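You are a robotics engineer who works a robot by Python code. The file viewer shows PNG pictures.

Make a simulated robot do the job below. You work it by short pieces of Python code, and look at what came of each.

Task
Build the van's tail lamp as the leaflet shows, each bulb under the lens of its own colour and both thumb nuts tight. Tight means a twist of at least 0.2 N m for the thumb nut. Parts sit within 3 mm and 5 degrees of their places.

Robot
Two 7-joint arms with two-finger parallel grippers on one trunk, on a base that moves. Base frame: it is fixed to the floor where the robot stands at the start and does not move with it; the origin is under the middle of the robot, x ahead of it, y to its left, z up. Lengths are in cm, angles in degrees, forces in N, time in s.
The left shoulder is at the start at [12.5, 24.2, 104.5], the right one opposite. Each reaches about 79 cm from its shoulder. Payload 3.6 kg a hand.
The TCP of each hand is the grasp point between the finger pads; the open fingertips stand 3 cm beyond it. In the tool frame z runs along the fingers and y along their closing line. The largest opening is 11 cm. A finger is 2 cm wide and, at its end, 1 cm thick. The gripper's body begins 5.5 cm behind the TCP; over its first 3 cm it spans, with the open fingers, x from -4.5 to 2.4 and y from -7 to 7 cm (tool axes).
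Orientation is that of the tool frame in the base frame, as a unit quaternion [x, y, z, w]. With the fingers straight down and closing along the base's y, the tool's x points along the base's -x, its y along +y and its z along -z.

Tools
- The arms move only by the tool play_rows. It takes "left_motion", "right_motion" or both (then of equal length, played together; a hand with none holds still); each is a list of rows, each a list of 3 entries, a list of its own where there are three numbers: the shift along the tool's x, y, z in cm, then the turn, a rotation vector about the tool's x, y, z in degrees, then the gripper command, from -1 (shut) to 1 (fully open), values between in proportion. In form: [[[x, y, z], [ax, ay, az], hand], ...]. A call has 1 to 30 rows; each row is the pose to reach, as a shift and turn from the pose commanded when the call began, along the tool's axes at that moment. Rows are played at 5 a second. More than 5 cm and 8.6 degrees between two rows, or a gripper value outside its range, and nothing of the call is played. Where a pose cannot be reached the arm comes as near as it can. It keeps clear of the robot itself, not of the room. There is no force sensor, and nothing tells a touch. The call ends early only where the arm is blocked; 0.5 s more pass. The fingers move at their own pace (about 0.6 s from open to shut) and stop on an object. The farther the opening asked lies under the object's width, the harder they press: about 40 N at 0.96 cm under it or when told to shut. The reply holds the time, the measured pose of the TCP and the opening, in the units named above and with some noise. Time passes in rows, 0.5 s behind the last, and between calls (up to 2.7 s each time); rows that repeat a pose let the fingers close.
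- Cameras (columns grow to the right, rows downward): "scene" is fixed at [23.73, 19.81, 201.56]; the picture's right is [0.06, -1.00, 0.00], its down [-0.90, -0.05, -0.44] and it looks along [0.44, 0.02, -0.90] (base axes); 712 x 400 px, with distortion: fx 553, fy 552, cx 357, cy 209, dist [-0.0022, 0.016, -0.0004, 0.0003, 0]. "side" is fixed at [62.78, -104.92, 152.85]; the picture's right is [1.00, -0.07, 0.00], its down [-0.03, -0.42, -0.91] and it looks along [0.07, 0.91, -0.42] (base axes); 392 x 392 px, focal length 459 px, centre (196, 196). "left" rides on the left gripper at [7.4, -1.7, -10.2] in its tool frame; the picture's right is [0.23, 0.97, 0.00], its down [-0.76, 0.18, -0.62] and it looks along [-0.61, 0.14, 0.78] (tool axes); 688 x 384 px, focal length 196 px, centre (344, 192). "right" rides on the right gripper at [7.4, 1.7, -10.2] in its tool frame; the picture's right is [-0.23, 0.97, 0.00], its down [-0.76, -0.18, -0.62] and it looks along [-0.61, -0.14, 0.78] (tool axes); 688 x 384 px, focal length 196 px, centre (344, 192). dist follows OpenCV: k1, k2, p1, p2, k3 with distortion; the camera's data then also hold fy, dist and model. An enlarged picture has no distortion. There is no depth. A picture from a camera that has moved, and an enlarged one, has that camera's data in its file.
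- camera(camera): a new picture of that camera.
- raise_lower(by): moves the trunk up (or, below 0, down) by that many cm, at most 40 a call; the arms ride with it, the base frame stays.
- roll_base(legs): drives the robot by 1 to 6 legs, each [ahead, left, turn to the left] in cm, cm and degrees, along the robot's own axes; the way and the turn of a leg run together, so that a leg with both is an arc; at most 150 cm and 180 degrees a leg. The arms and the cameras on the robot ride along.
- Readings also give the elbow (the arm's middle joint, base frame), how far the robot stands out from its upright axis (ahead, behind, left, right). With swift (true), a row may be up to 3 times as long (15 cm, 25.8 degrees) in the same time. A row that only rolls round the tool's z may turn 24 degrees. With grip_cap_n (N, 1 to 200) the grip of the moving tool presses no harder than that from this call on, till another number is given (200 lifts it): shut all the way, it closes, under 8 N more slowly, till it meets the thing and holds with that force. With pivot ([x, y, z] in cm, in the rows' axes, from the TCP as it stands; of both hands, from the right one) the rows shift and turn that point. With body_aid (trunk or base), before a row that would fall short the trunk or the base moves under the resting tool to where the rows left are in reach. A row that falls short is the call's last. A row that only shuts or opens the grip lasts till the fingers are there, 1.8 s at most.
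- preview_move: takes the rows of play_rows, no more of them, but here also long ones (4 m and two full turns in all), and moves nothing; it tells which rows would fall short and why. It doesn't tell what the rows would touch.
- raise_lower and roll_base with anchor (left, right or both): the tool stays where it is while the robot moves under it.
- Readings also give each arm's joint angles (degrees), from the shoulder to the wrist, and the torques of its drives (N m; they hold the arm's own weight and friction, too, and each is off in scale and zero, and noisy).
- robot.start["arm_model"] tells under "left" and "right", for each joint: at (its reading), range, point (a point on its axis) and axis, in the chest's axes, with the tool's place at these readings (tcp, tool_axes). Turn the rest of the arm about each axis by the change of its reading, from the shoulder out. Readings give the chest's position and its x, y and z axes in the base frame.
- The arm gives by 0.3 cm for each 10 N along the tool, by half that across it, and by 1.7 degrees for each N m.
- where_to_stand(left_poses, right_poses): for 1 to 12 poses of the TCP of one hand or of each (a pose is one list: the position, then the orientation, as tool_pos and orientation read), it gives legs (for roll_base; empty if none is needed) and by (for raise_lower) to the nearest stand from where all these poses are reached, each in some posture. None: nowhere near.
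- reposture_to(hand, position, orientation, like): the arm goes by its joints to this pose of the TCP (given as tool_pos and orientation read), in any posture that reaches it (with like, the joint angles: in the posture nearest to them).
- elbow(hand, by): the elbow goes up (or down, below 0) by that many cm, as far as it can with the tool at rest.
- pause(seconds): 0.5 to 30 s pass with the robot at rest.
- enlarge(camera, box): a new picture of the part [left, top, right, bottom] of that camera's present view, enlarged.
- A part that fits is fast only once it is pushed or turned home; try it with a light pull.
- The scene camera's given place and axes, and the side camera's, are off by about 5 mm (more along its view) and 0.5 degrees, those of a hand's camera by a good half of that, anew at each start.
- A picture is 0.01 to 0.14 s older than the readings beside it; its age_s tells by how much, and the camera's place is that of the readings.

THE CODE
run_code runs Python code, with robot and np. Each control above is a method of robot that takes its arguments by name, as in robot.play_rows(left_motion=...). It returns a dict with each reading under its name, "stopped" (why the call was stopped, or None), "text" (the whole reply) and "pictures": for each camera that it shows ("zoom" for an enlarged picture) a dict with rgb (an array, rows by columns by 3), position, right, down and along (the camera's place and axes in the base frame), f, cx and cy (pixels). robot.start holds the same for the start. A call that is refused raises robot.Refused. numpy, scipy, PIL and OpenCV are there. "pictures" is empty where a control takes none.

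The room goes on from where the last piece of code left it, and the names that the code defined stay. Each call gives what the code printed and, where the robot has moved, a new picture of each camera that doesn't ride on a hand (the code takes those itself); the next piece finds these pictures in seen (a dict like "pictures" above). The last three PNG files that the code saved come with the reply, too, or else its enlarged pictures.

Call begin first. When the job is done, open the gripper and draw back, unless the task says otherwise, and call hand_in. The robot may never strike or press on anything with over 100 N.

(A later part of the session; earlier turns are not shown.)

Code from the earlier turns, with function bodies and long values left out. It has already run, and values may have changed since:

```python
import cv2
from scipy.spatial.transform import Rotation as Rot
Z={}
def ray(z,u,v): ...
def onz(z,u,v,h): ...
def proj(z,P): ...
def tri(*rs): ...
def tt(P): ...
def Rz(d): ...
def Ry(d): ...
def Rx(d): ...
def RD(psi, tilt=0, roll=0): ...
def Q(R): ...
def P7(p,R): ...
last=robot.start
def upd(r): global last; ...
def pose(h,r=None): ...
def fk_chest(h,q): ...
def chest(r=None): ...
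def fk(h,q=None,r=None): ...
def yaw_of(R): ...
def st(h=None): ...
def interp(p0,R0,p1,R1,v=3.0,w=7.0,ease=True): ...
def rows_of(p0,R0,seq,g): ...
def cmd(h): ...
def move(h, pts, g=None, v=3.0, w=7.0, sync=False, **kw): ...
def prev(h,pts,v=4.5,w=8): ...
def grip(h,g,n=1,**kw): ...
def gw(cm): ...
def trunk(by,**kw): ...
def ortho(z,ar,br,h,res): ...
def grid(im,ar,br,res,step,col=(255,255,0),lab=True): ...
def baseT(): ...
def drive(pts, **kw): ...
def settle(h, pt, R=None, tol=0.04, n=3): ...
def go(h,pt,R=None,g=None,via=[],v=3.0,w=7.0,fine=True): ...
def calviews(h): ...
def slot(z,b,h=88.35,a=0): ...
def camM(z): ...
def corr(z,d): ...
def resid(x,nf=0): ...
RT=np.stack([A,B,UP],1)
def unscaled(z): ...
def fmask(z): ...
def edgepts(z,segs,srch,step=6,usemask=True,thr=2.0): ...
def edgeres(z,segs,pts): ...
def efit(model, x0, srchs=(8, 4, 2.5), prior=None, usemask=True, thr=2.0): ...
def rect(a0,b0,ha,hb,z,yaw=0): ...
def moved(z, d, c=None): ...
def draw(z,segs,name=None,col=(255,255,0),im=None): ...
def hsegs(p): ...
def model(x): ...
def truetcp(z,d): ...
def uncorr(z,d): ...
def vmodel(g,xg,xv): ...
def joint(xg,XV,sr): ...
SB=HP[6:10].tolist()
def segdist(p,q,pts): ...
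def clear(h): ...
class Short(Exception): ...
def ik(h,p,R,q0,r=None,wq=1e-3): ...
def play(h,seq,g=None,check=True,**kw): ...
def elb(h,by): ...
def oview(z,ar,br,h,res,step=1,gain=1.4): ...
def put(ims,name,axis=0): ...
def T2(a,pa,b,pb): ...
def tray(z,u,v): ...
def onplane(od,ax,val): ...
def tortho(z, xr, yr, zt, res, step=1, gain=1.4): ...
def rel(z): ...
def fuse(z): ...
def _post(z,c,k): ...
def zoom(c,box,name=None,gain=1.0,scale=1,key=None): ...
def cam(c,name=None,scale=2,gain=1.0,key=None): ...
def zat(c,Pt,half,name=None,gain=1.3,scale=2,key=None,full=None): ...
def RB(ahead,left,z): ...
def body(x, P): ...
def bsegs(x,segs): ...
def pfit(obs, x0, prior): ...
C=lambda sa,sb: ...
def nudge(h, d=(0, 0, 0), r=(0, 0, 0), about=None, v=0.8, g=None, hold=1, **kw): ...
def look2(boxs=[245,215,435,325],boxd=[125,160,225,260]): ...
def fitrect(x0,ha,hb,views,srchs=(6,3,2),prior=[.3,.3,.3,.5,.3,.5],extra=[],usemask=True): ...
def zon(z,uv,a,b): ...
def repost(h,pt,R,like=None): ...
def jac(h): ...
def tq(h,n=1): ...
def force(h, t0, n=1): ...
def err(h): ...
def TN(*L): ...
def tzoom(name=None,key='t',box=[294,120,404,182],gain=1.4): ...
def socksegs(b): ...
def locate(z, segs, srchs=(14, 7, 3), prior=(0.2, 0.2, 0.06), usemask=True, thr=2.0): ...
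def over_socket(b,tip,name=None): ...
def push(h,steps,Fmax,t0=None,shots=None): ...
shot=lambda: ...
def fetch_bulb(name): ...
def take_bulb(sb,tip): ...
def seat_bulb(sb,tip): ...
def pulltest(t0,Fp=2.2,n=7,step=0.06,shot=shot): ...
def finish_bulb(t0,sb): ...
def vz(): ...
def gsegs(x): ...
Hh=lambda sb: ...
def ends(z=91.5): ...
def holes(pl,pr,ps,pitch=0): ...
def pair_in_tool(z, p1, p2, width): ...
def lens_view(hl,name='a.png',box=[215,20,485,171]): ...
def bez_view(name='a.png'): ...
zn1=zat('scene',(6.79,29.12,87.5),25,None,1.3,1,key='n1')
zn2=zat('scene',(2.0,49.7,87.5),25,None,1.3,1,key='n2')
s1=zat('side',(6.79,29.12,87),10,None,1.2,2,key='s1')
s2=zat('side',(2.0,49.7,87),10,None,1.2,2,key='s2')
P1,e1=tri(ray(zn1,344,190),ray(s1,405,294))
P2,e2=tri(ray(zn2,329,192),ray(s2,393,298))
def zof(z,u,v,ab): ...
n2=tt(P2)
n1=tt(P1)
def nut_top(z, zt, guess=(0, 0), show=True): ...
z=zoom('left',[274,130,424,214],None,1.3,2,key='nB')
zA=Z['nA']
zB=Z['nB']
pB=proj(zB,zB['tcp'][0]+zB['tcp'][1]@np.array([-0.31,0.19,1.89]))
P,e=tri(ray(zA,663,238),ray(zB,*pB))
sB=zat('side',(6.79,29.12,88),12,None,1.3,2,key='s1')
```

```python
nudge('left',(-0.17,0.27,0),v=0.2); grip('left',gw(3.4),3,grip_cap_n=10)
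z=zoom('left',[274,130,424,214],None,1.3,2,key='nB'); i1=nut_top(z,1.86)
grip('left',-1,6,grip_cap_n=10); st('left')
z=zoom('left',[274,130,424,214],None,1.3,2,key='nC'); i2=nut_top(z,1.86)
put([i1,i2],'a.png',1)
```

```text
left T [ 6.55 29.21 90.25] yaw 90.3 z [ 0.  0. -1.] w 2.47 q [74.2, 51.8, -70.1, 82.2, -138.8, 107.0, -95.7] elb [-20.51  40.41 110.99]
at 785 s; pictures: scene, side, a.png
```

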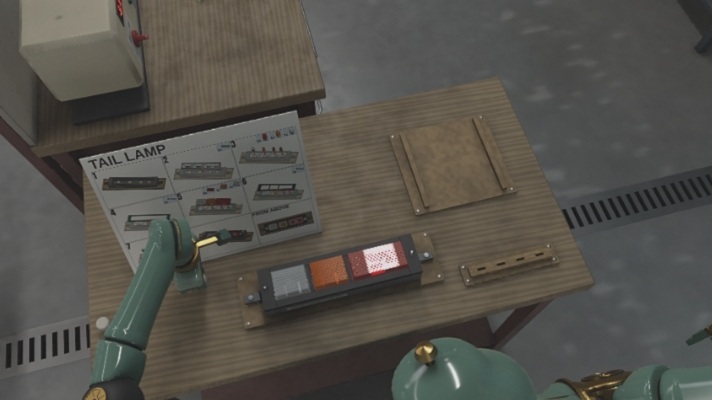

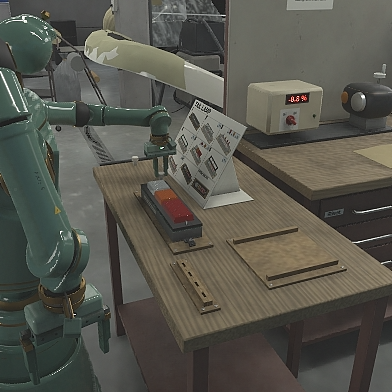

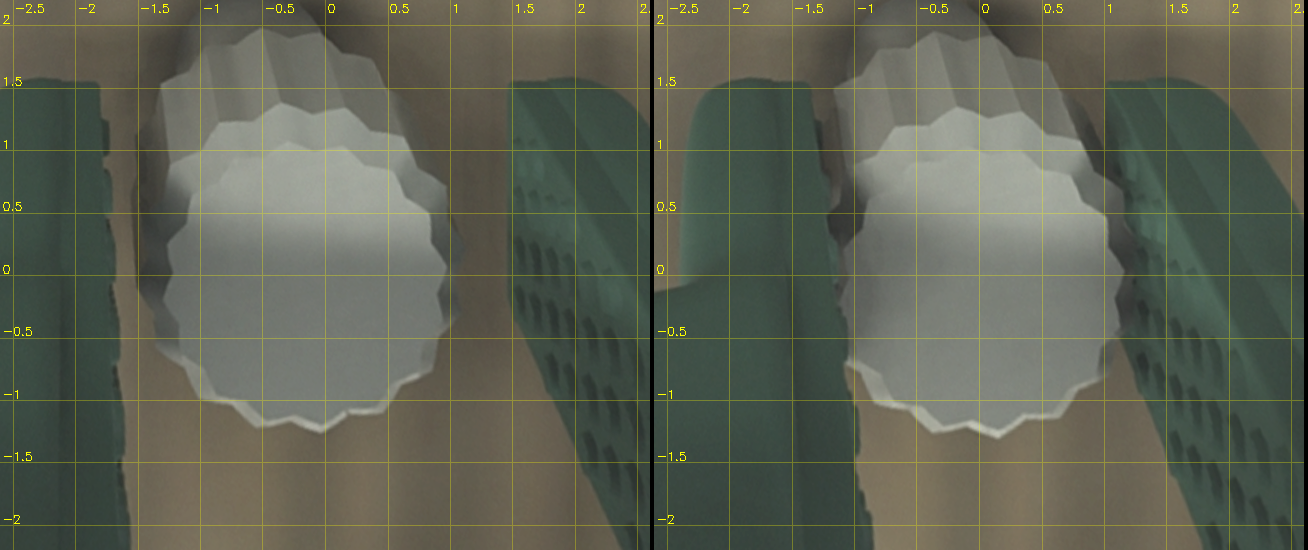

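```python
grip('left',gw(3.0),3); nudge('left',(0.03,0.11,0),v=0.2,hold=2); grip('left',-1,5,grip_cap_n=10)
z=zoom('left',[274,130,424,214],None,1.3,2,key='nB'); i1=nut_top(z,1.86); st('left')
nudge('left',(0,0,2),v=0.5); 
z=zoom('left',[274,130,424,214],None,1.3,2,key='nC'); i2=nut_top(z,1.86); st('left')
put([i1,i2],'a.png',1)
```

```text
left T [ 6.58 29.44 90.43] yaw 90.3 z [ 0. -0. -1.] w 2.44 q [74.2, 51.7, -70.2, 81.8, -138.8, 107.0, -96.0] elb [-20.1   40.31 110.76]
left T [ 6.5  29.38 92.23] yaw 90.3 z [ 0.  0. -1.] w 2.44 q [76.7, 52.6, -70.7, 83.2, -138.5, 109.5, -96.6] elb [-20.2   40.8  112.09]
at 790 s; pictures: scene, side, a.png
```

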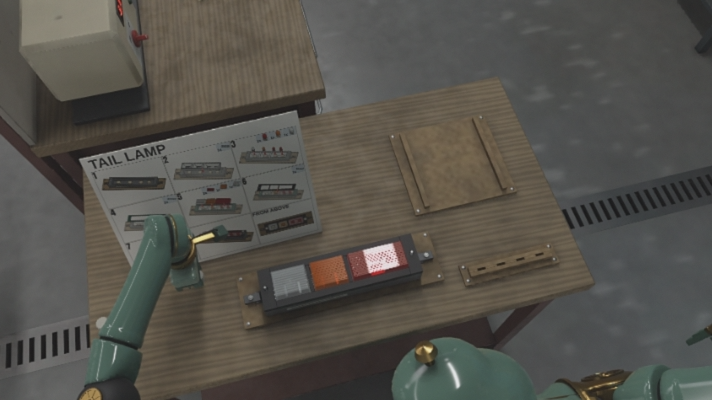

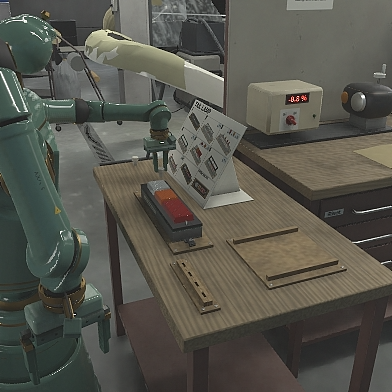

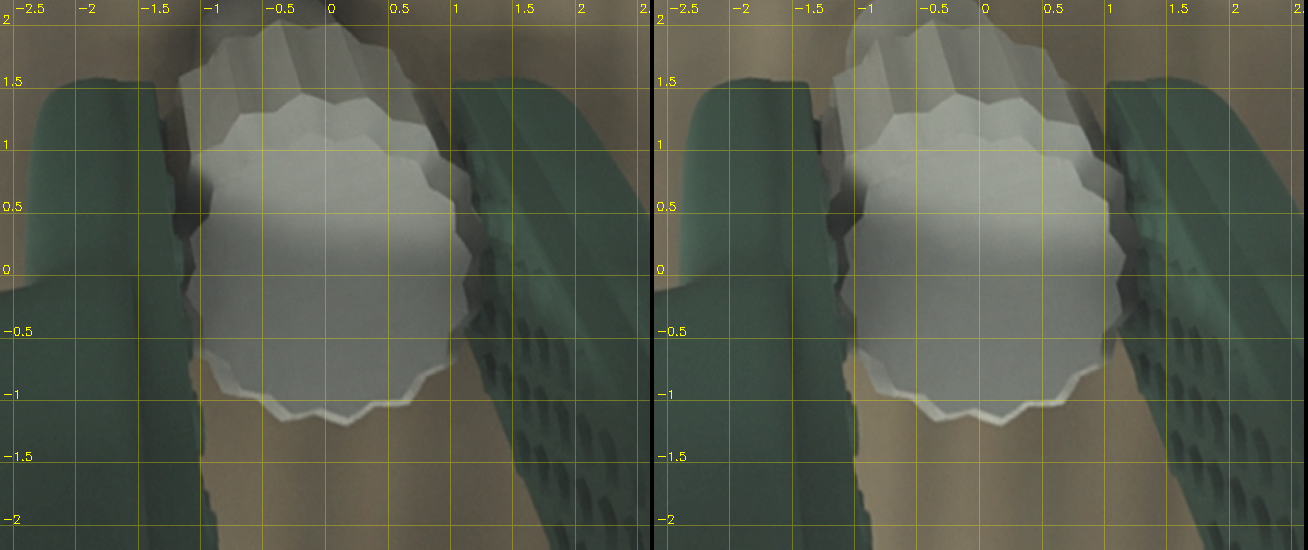

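```python
grip('left',-1,2,grip_cap_n=15)
go('left',(0,20,101),RD(90),via=[((5,28,100),RD(90))],v=2,fine=False)
go('left',(0,-15.75,101),RD(270),via=[((0,8,101),RD(150)),((0,-4,101),RD(210))],v=2.5,fine=False)
go('left',(0.02,-15.75,98.0),RD(270),v=1.0); st('left')
def nutview(sb,name='a.png',zc=92.5):
    global zsd,zsc,zh
    zsd=zat('side',(0,sb*15.75,zc),13,None,1.6,2,key='vs'); zsc=zat('scene',(0,sb*15.75,zc),30,None,1.8,1,key='vc'); zh=zoom('left',[288,100,404,200],None,1.5,1,key='vh')
    right=np.vstack([zsc['im'][:,12:700][:392],zh['im'][:,:688]]) 
    put([zsd['im'],right],name,1)
nutview(-1)
```

```text
Traceback (most recent call last):
  File "code138", line 3, in <module>
    go('left',(0,-15.75,101),RD(270),via=[((0,8,101),RD(150)),((0,-4,101),RD(210))],v=2.5,fine=False)
    ~~^^^^^^^^^^^^^^^^^^^^^^^^^^^^^^^^^^^^^^^^^^^^^^^^^^^^^^^^^^^^^^^^^^^^^^^^^^^^^^^^^^^^^^^^^^^^^^^
  File "code16", line 15, in go
    ok=play(h,seq+[seq[-1]],g)
  File "code28", line 9, in play
    if 'every row is in reach' not in pv['text']: raise Short(pv['text'])
                                                  ^^^^^^^^^^^^^^^^^^^^^^^
Short: left hand would fall short: row 27, 28 (row 27: joint 7 at its end (1 is at the shoulder); short by 0.2 cm and 50.0 degrees; another posture of the arm reaches the last pose; with body_aid the robot looks for a place from which the rows are in reach)
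at 793 s; pictures: scene, side
```

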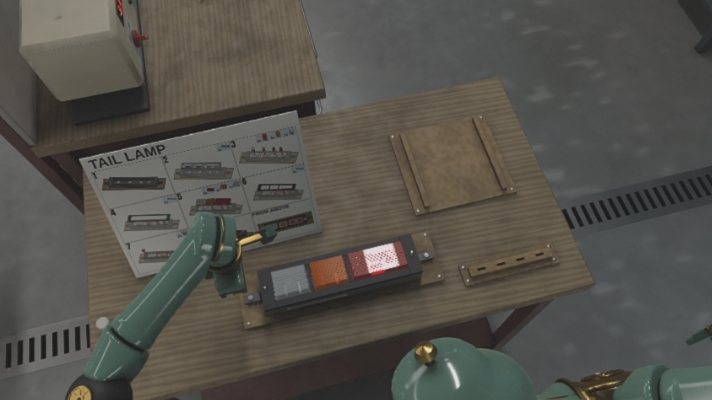

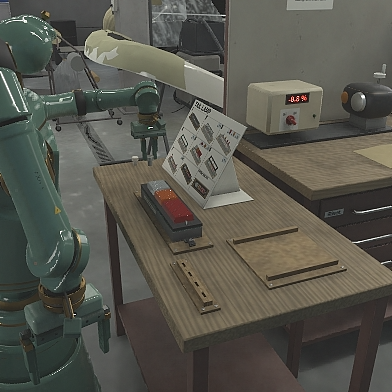

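```python
st('left')
go('left',(0,2,101),RD(180),v=2.5,fine=False)
go('left',(0,-15.75,101),RD(270),v=2.5,fine=False)
go('left',(0.02,-15.75,98.0),RD(270),v=1.0); st('left')
def nutview(sb,name='a.png',zc=92.5):
    global zsd,zsc,zh
    zsd=zat('side',(0,sb*15.75,zc),13,None,1.6,2,key='vs'); zsc=zat('scene',(0,sb*15.75,zc),30,None,1.8,1,key='vc'); zh=zoom('left',[288,100,404,200],None,1.5,1,key='vh')
    right=np.vstack([zsc['im'][:,12:700][:392],zh['im'][:,:688]]) 
    put([zsd['im'],right],name,1)
nutview(-1)
```

```text
left T [ -0.1   20.12 101.  ] yaw 90.2 z [ 0. -0. -1.] w 2.48 q [84.4, 52.9, -69.5, 107.6, -139.8, 126.3, -81.7] elb [-19.56  40.66 114.66]
left T [  0.07 -15.82  98.08] yaw -89.6 z [-0.  0. -1.] w 2.48 q [89.8, -6.3, -81.0, 70.6, -141.7, 119.2, 125.6] elb [ -9.66  11.22 114.5 ]
at 803 s; pictures: scene, side, a.png
```

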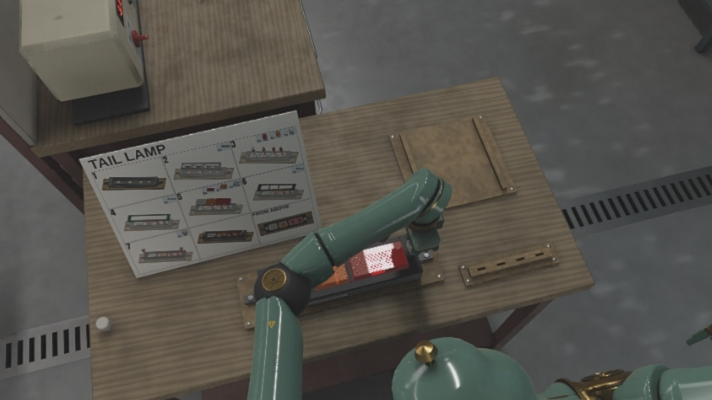

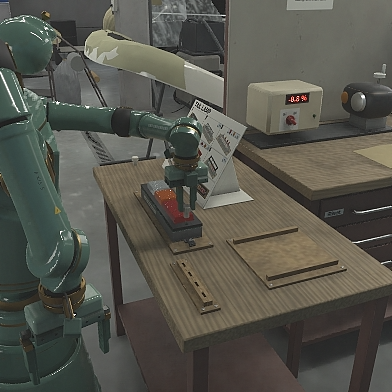

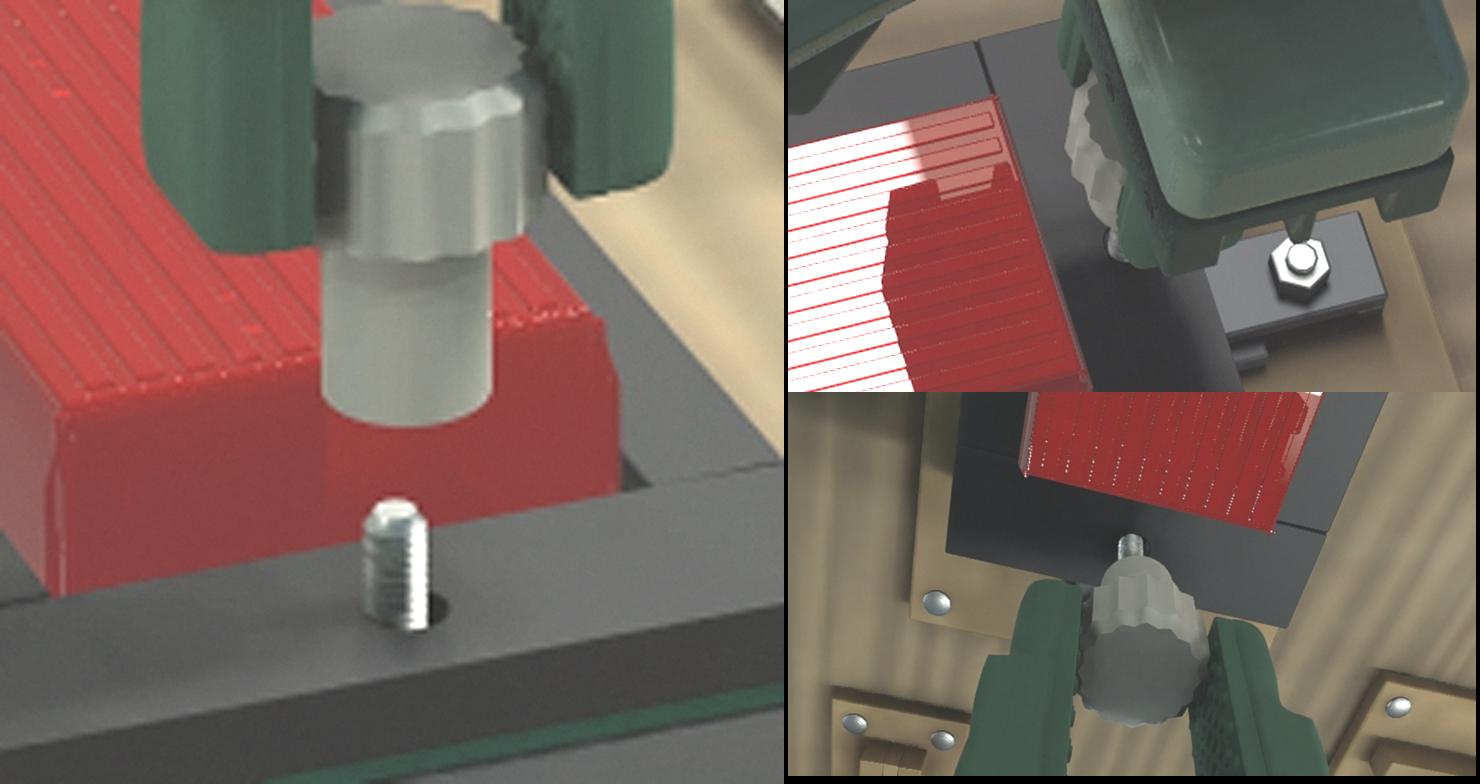

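```python
z0=zoom('left',[320,112,378,145],None,1.6,1,key='v0'); zsd0=zsd
nudge('left',(0,0,1.8),v=0.6); st('left')
z1=zoom('left',[320,105,378,138],None,1.6,1,key='v1')
zsd=zat('side',(0,-15.75,93.3),13,None,1.6,2,key='vs')
put([zsd['im'],np.vstack([z0['im'],z1['im']])],'a.png',1)
```

```text
left T [ -0.07 -15.78  99.88] yaw -89.6 z [-0.    0.01 -1.  ] w 2.48 q [91.9, -6.3, -80.6, 70.9, -140.7, 120.7, 125.3] elb [ -9.83  11.52 115.57]
at 804 s; pictures: scene, side, a.png
```

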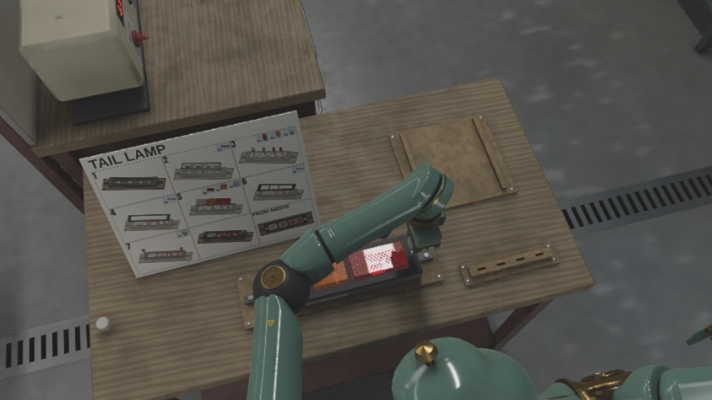

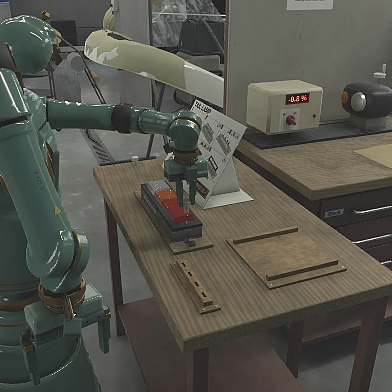

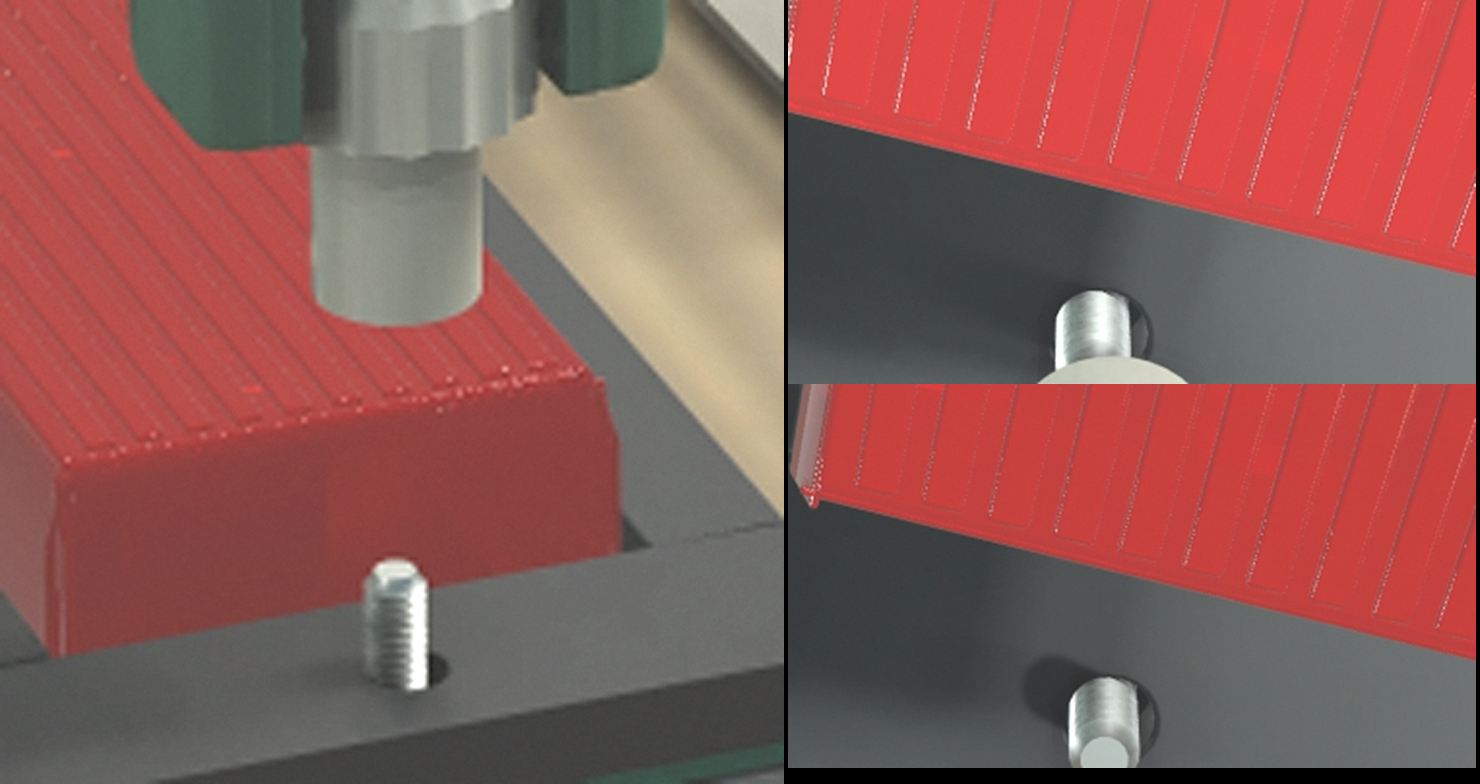

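```python
nb=zof(zsd,398,286,(0,-15.75)); sp=zof(zsd,395,567,(0,-15.75)); print('nut bottom',nb,'stud tip',sp)
p,Rm=z1['tcp']; print('tcp',tt(p),'axis',RT.T@Rm[:,2])
dz=nb[2]-sp[2]; print('gap',dz,'tcp - nut bottom',tt(p)[2]-nb[2])
for NB in (5.28,5.38):
    q=onplane(tray(z1,316,373),2,NB+dz); print(NB,'stud in tool',q,'table',tt(p+Rm@q))
# stud base: near edge at the bezel's top
for zz_,u,v in ((z1,317,294),(z0,307,291)):
    print(tt(onz(zz_,u,v,90.4)),tt(zz_['tcp'][0]))
```

```text
nut bottom [  0.04 -15.76  94.54] stud tip [ -0.02 -15.74  91.58]
tcp [  0.02 -15.84  99.84] axis [-0.    0.01 -1.  ]
gap 2.960072098553212 tcp - nut bottom 5.296884229079808
5.28 stud in tool [ 0.07 -0.01  8.24] table [ -0.02 -15.72  91.6 ]
5.38 stud in tool [ 0.03 -0.    8.34] table [ -0.01 -15.76  91.5 ]
[ -0.06 -15.51  90.4 ] [  0.02 -15.84  99.84]
[ -0.09 -15.51  90.4 ] [  0.1  -15.85  98.03]
at 804 s; pictures: none, as the robot has not moved
```

```python
nudge('left',(-0.05,0.05,-2.7),v=0.6,hold=2); st('left'); print(tt(cmd('left')[0]))
nutview(-1)
```

```text
left T [ -0.06 -15.66  97.18] yaw -89.6 z [-0.    0.01 -1.  ] w 2.48 q [88.8, -6.1, -81.6, 70.9, -141.9, 118.1, 126.3] elb [ -9.7   11.34 113.97]
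[ -0.03 -15.7   97.1 ]
at 805 s; pictures: scene, side, a.png
```

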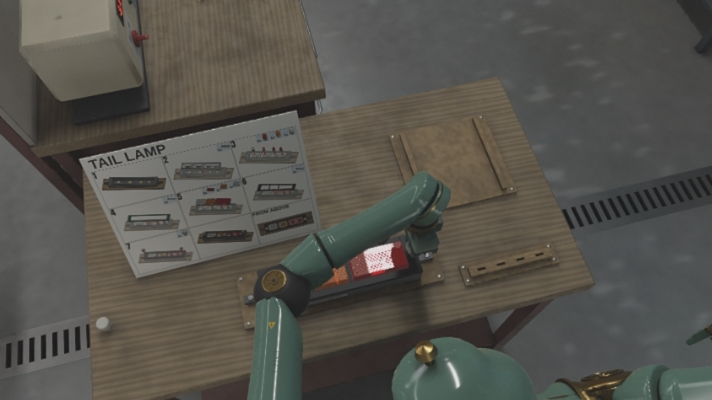

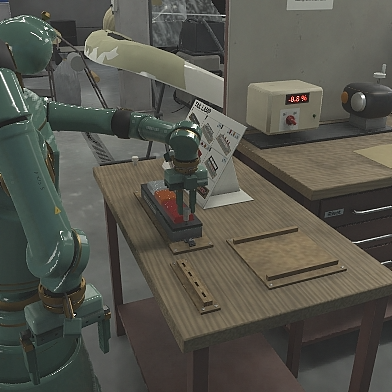

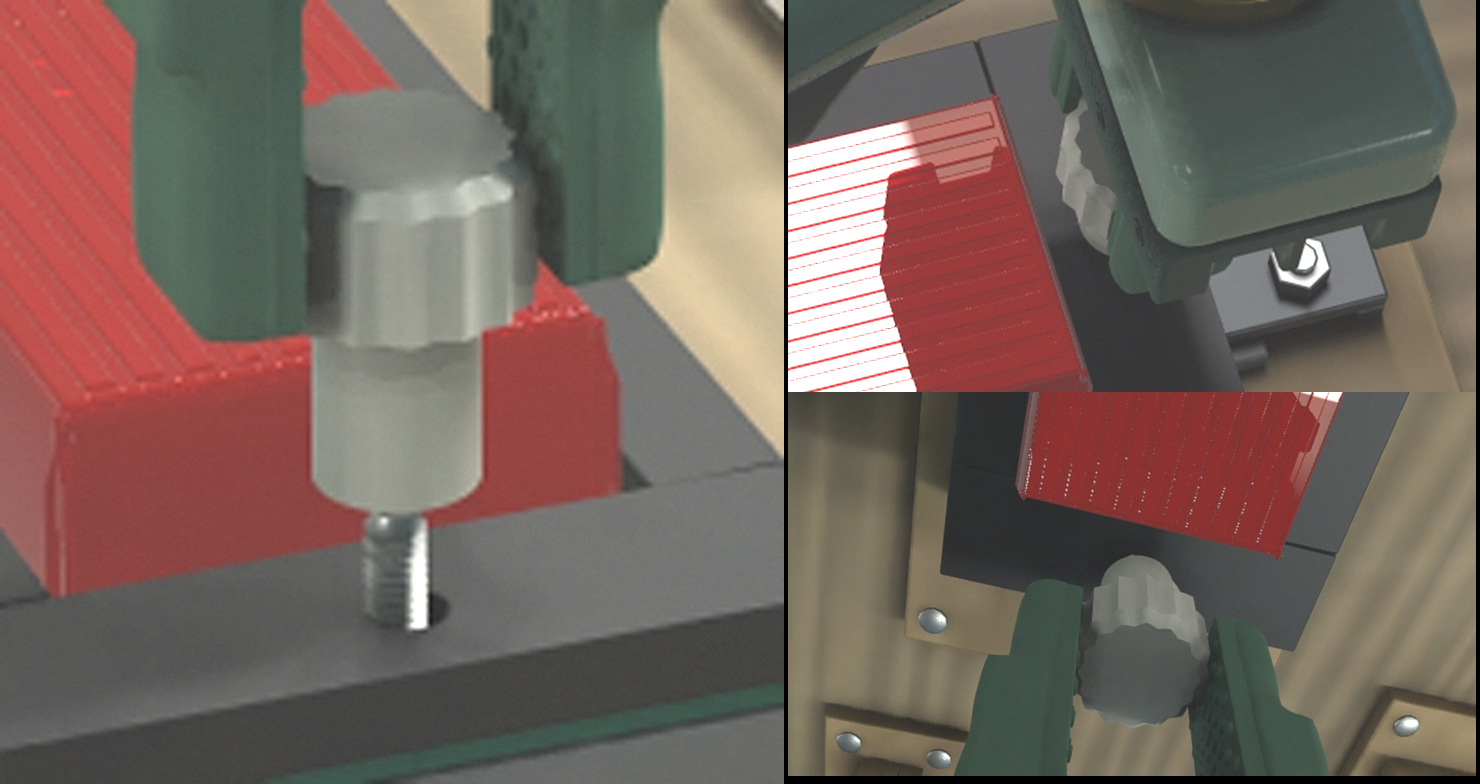

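```python
t0,_=push('left',[0.15,0.12,0.12,0.12,0.12,0.12,0.12,0.12,0.12,0.12],2.5)
nutview(-1)
```

```text
cmd 96.95 at [  0.   -15.8   96.87] lag [ 0.03 -0.1  -0.08] F [ 0.03  0.01 -0.1 ] w 2.48
cmd 96.83 at [ -0.04 -15.63  96.74] lag [-0.01  0.07 -0.09] F [-0.02 -0.53 -0.29] w 2.48
cmd 96.71 at [  0.03 -15.69  96.66] lag [ 0.06  0.01 -0.05] F [-0.    0.73  0.01] w 2.48
cmd 96.59 at [ -0.07 -15.76  96.62] lag [-0.04 -0.06  0.03] F [0.05 1.02 0.12] w 2.48
cmd 96.47 at [ -0.02 -15.74  96.57] lag [ 0.01 -0.04  0.1 ] F [-0.06 -0.23 -0.42] w 2.48
cmd 96.35 at [ -0.02 -15.72  96.52] lag [ 0.01 -0.02  0.17] F [ 1.78  1.96 -0.85] w 2.48
cmd 96.23 at [ -0.06 -15.71  96.24] lag [-0.03 -0.01  0.01] F [ 1.    0.36 -0.35] w 2.48
cmd 96.11 at [ -0.05 -15.76  96.05] lag [-0.02 -0.06 -0.06] F [ 2.93  1.99 -0.52] w 2.44
cmd 95.99 at [ -0.06 -15.76  96.05] lag [-0.03 -0.06  0.06] F [ 1.94  2.27 -2.73] w 2.44
at 816 s; pictures: scene, side, a.png
```

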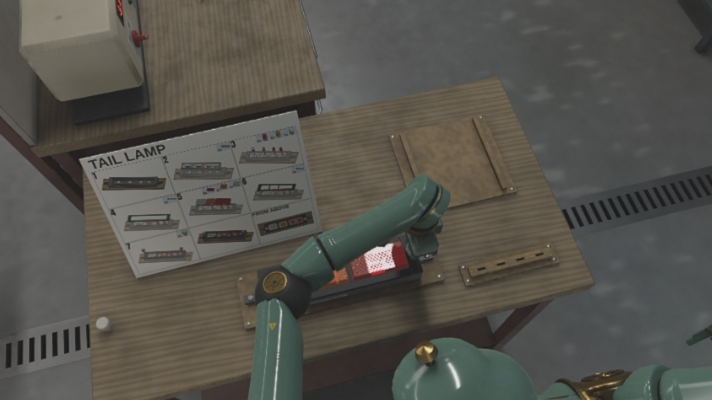

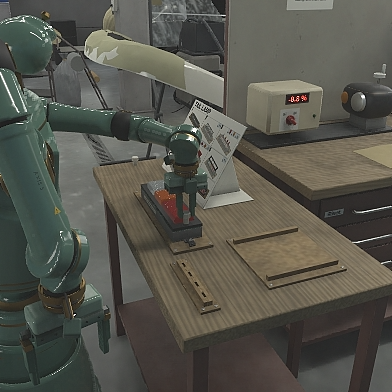

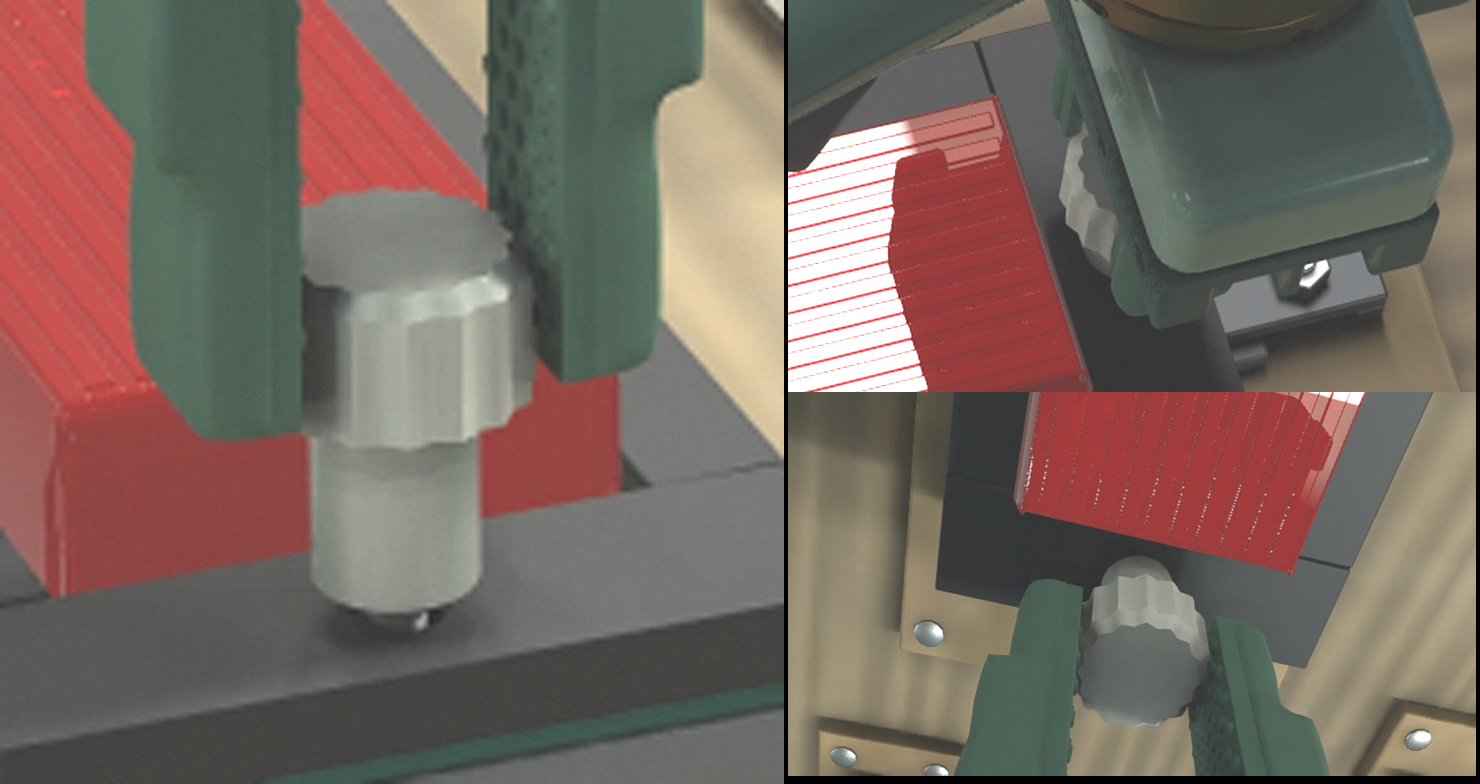

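```python
def twist(deg,dz=0,w=7.5,n=2,pr=True,hold=1):
    p,Rm=cmd('left'); R1=Rm@Rot.from_rotvec([0,0,deg],degrees=True).as_matrix()
    s=interp(p,Rm,p+np.array([0,0,dz]),R1,3,w); ok=play('left',s+[s[-1]]*hold)
    t=tq('left',n); F=np.linalg.lstsq(jac('left')[:3].T*np.array([1,1,1.5,1.5,3,3,3.])[:,None],(t-t0)*np.array([1,1,1.5,1.5,3,3,3.]),rcond=None)[0]
    pm,Rr=pose('left'); lag=np.degrees(Rot.from_matrix(Rr.T@cmd('left')[1]).as_rotvec()[2])
    if pr: print('j7 %.1f'%last['left_joint angles'][6],'at',tt(pm),'cmdz %.2f'%tt(cmd('left')[0])[2],'t7 %.3f'%t[6],'lag %.2f'%lag,'F',F,'w',last['left_gripper_width'])
    return ok,t[6]
print('t7 free',t0[6])
nudge('left',(-0.03,-0.04,-0.1),v=0.2)
for i in range(6):
    ok,t7=twist(47,-0.012)
    if not ok or abs(t7-t0[6])>0.25: break
nutview(-1)
```

```text
t7 free 0.0033333333333333335
j7 84.1 at [ -0.08 -15.74  96.04] cmdz 95.88 t7 0.020 lag 0.53 F [ 5.44 -1.34 -4.23] w 2.44
j7 40.3 at [ -0.18 -15.6   96.05] cmdz 95.87 t7 0.000 lag 0.15 F [ 6.42 -0.37 -2.14] w 2.44
j7 -4.6 at [ -0.16 -15.57  96.03] cmdz 95.85 t7 -0.005 lag 0.25 F [ 4.65  0.34 -3.42] w 2.44
j7 -49.8 at [ -0.13 -15.57  96.02] cmdz 95.84 t7 0.005 lag 0.58 F [ 4.98 -2.21 -2.1 ] w 2.44
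j7 -96.2 at [ -0.09 -15.81  96.14] cmdz 95.83 t7 -0.035 lag 0.42 F [ 5.35  1.5  -2.47] w 2.44
j7 -142.2 at [ -0.1  -15.84  96.13] cmdz 95.82 t7 -0.005 lag 0.33 F [ 2.7   2.75 -2.21] w 2.44
at 830 s; pictures: scene, side, a.png
```

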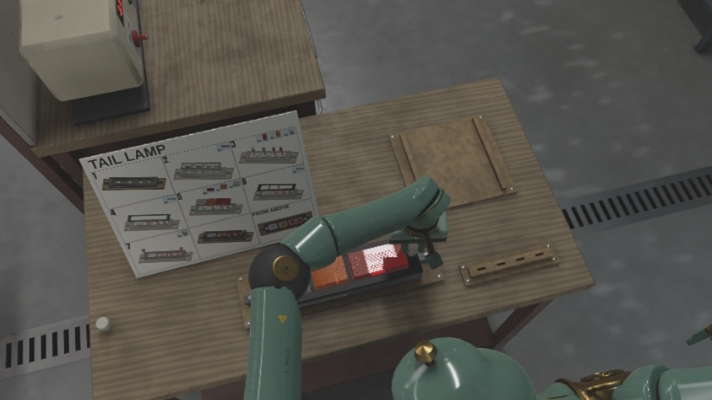

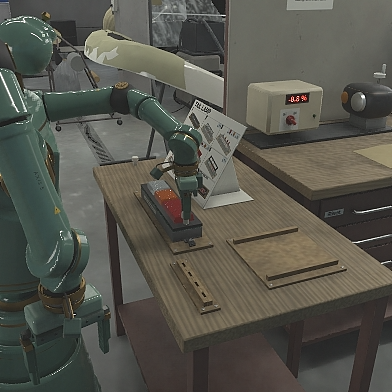

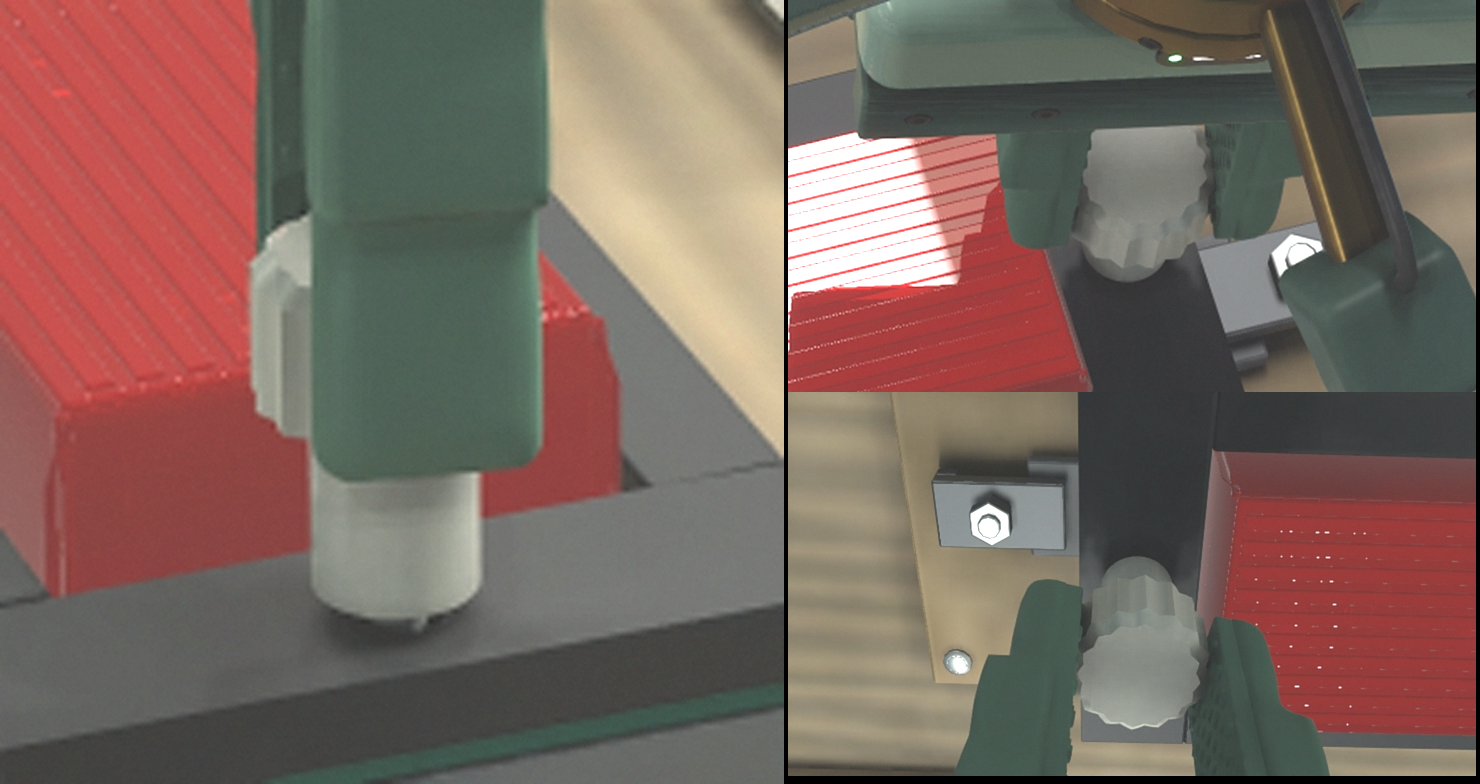

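```python
def windback(j7=160,dz=0):
    grip('left',gw(3.7),3)
    if dz: nudge('left',(0,0,dz),v=0.3)
    tot=j7-last['left_joint angles'][6]; n=int(np.ceil(tot/160))
    for k in range(n):
        p,Rm=cmd('left'); s=interp(p,Rm,p,Rm@Rot.from_rotvec([0,0,-tot/n],degrees=True).as_matrix(),3,18); play('left',s+[s[-1]])
    st('left')
def nutz():
    z=zat('side',(0,SB*15.75,92.5),13,None,1.6,2,key='vs'); return z
SB=-1
nudge('left',(-0.05,0,0.15),v=0.2)
windback()
t0=tq('left',3); print('t7 free',t0[6],'cmd',tt(cmd('left')[0]))
z=zoom('left',[274,130,424,214],None,1.3,2,key='nB'); i1=nut_top(z,1.9); zs_1=nutz()
put([zs_1['im'],i1],'a.png',1)
```

```text
left T [ -0.15 -15.62  96.17] yaw -68.7 z [-0. -0. -1.] w 3.74 q [86.8, -5.9, -80.7, 71.3, -144.1, 118.1, 146.9] elb [-10.21  11.5  112.63]
t7 free -0.013333333333333334 cmd [ -0.11 -15.74  95.97]
at 837 s; pictures: scene, side, a.png
```

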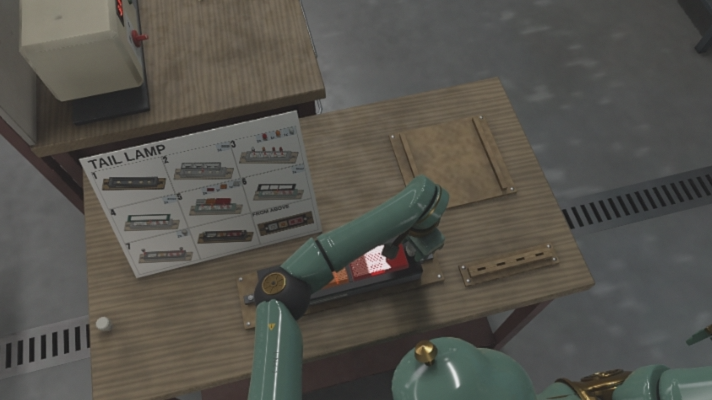

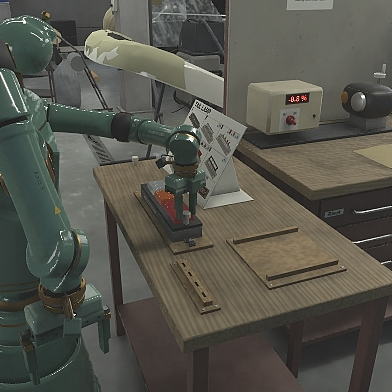

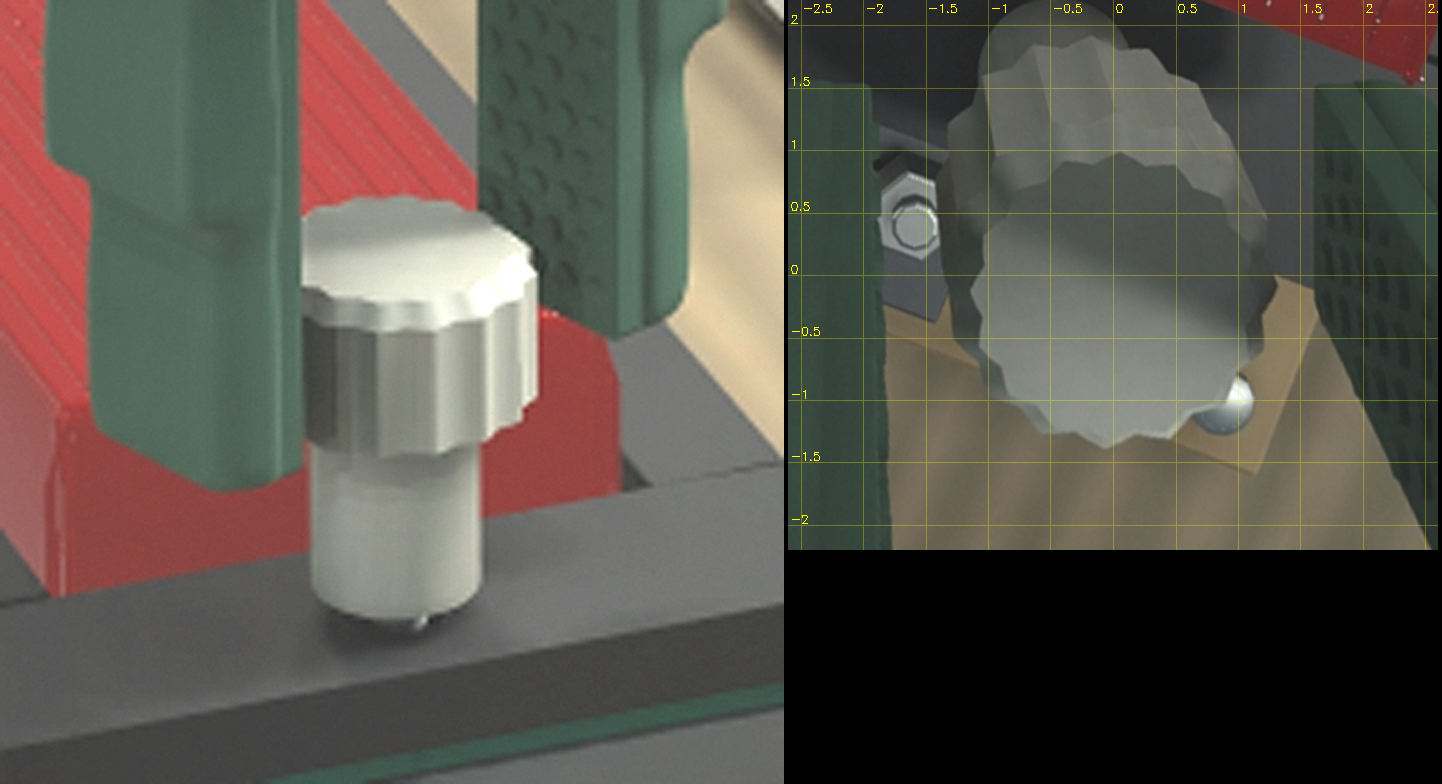

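```python
def stroke(cap=15,seg=45,lim=0.12,jmin=-160):
    grip('left',-1,5,grip_cap_n=cap)
    while last['left_joint angles'][6]-seg>jmin-5:
        ok,t7=twist(seg,-0.1*seg/360)
        if not ok or abs(t7-t0[6])>lim: return True
    return False
nudge('left',(0.04,-0.08,-0.05),v=0.2)
hit=stroke(); print(hit)
nutview(-1)
```

```text
j7 106.2 at [ -0.21 -15.73  95.93] cmdz 95.91 t7 0.070 lag 0.41 F [ 2.96 -0.19  1.38] w 2.46
j7 64.1 at [ -0.1  -15.72  95.96] cmdz 95.89 t7 -0.035 lag -0.03 F [ 3.27 -1.85  0.76] w 2.46
j7 20.9 at [ -0.1  -15.68  95.95] cmdz 95.88 t7 -0.015 lag -0.10 F [ 6.88 -2.3   1.01] w 2.46
j7 -22.2 at [ -0.09 -15.72  95.92] cmdz 95.87 t7 -0.005 lag 0.05 F [ 5.28 -2.2   1.37] w 2.46
j7 -65.9 at [ -0.06 -15.73  95.91] cmdz 95.86 t7 -0.005 lag 0.33 F [ 6.04 -4.36 -0.36] w 2.46
j7 -110.3 at [ -0.04 -15.74  95.9 ] cmdz 95.84 t7 -0.025 lag -0.03 F [ 5.8  -1.67  0.36] w 2.46
j7 -155.2 at [ -0.04 -15.77  95.88] cmdz 95.83 t7 -0.020 lag -0.10 F [ 6.12 -1.72  1.7 ] w 2.46
False
at 855 s; pictures: scene, side, a.png
```

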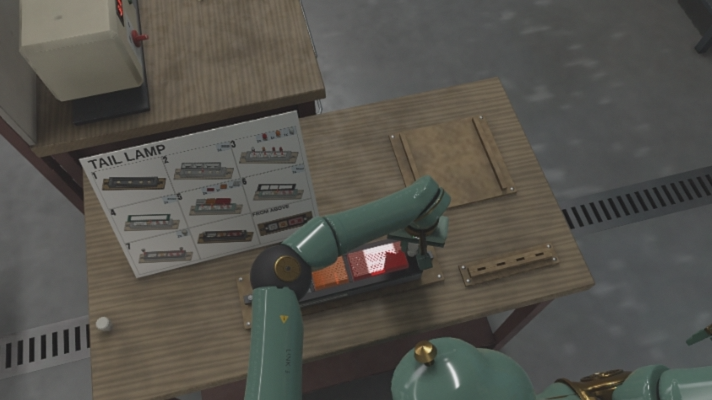

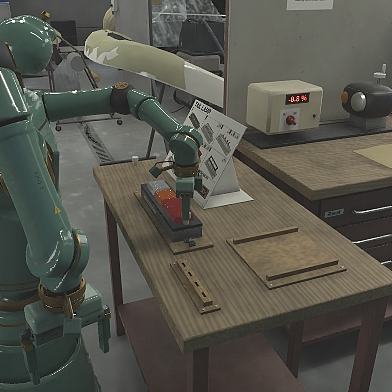

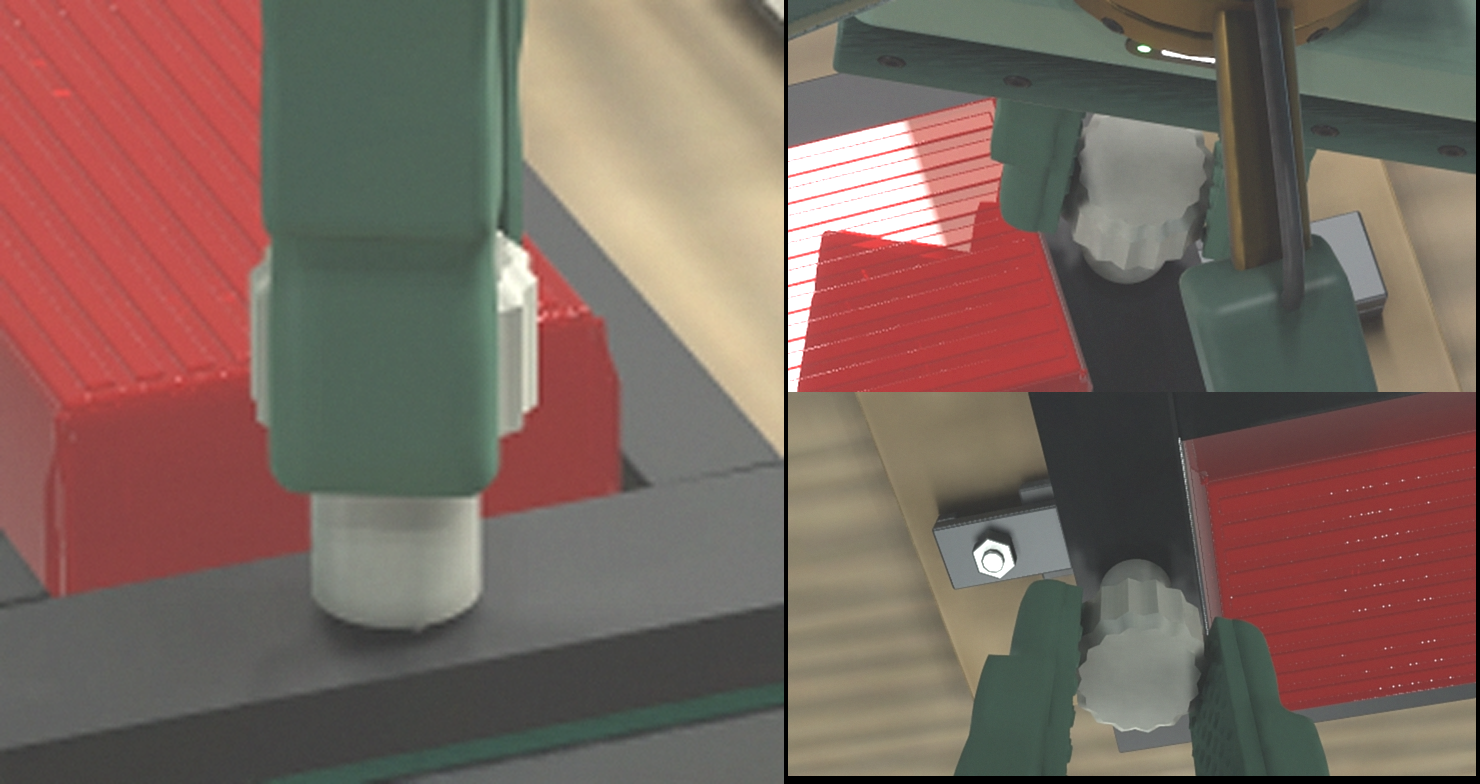

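```python
def cycle(cap=15,lim=0.12):
    global t0
    windback(165)
    e=tt(pose('left')[0]); 
    t0=tq('left',3); print('t7 free %.3f'%t0[6],'cmd',tt(cmd('left')[0]))
    return stroke(cap,lim=lim)
hit=cycle(); print(hit)
if not hit: hit=cycle(); print(hit)
nutview(-1)
```

```text
left T [  0.09 -15.86  95.9 ] yaw -63.7 z [-0. -0. -1.] w 3.73 q [86.8, -6.2, -81.1, 70.6, -143.7, 117.5, 152.2] elb [-10.24  11.39 113.06]
t7 free -0.003 cmd [ -0.07 -15.82  95.83]
j7 111.7 at [ -0.1  -15.89  95.74] cmdz 95.82 t7 0.015 lag 0.37 F [2.19 3.85 1.86] w 2.49
j7 69.2 at [ -0.17 -15.82  95.86] cmdz 95.81 t7 -0.035 lag 0.19 F [ 6.91 -1.96  0.57] w 2.49
j7 26.7 at [ -0.26 -15.7   95.87] cmdz 95.79 t7 0.030 lag -0.10 F [ 6.99 -2.8   0.76] w 2.49
j7 -17.0 at [ -0.24 -15.64  95.79] cmdz 95.78 t7 0.000 lag -0.02 F [ 8.54 -3.3   1.25] w 2.49
j7 -61.0 at [ -0.19 -15.64  95.78] cmdz 95.77 t7 0.000 lag 0.04 F [ 5.84 -0.78  1.99] w 2.49
j7 -104.8 at [ -0.17 -15.72  95.73] cmdz 95.76 t7 0.000 lag 0.29 F [3.46 0.04 2.51] w 2.49
j7 -149.3 at [ -0.17 -15.75  95.72] cmdz 95.74 t7 -0.005 lag 0.12 F [2.37 4.08 3.54] w 2.46
False
left T [  0.02 -15.86  95.86] yaw -64.3 z [-0.01 -0.   -1.  ] w 3.65 q [87.0, -6.1, -82.0, 70.3, -142.2, 116.2, 152.0] elb [-10.11  11.32 113.18]
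t7 free 0.000 cmd [ -0.07 -15.82  95.74]
j7 110.7 at [ -0.06 -15.67  95.74] cmdz 95.73 t7 0.100 lag 0.26 F [ 2.39 -0.36 -1.12] w 2.49
j7 68.7 at [ -0.11 -15.64  95.73] cmdz 95.72 t7 -0.025 lag -0.09 F [ 6.33 -1.07 -0.76] w 2.49
j7 26.1 at [ -0.21 -15.65  95.7 ] cmdz 95.71 t7 0.015 lag 0.25 F [ 7.3  -4.87 -1.21] w 2.48
j7 -17.9 at [ -0.17 -15.62  95.68] cmdz 95.69 t7 0.035 lag -0.09 F [ 4.13 -1.43  0.24] w 2.43
j7 -61.4 at [ -0.08 -15.57  95.79] cmdz 95.68 t7 0.005 lag 0.09 F [ 5.68 -0.89  2.18] w 2.43
j7 -105.4 at [ -0.07 -15.6   95.77] cmdz 95.67 t7 -0.030 lag -0.09 F [2.88 0.29 2.8 ] w 2.43
j7 -150.2 at [ -0.1  -15.81  95.72] cmdz 95.66 t7 -0.015 lag -0.09 F [ 3.3  -0.04  0.59] w 2.43
False
at 905 s; pictures: scene, side, a.png
```

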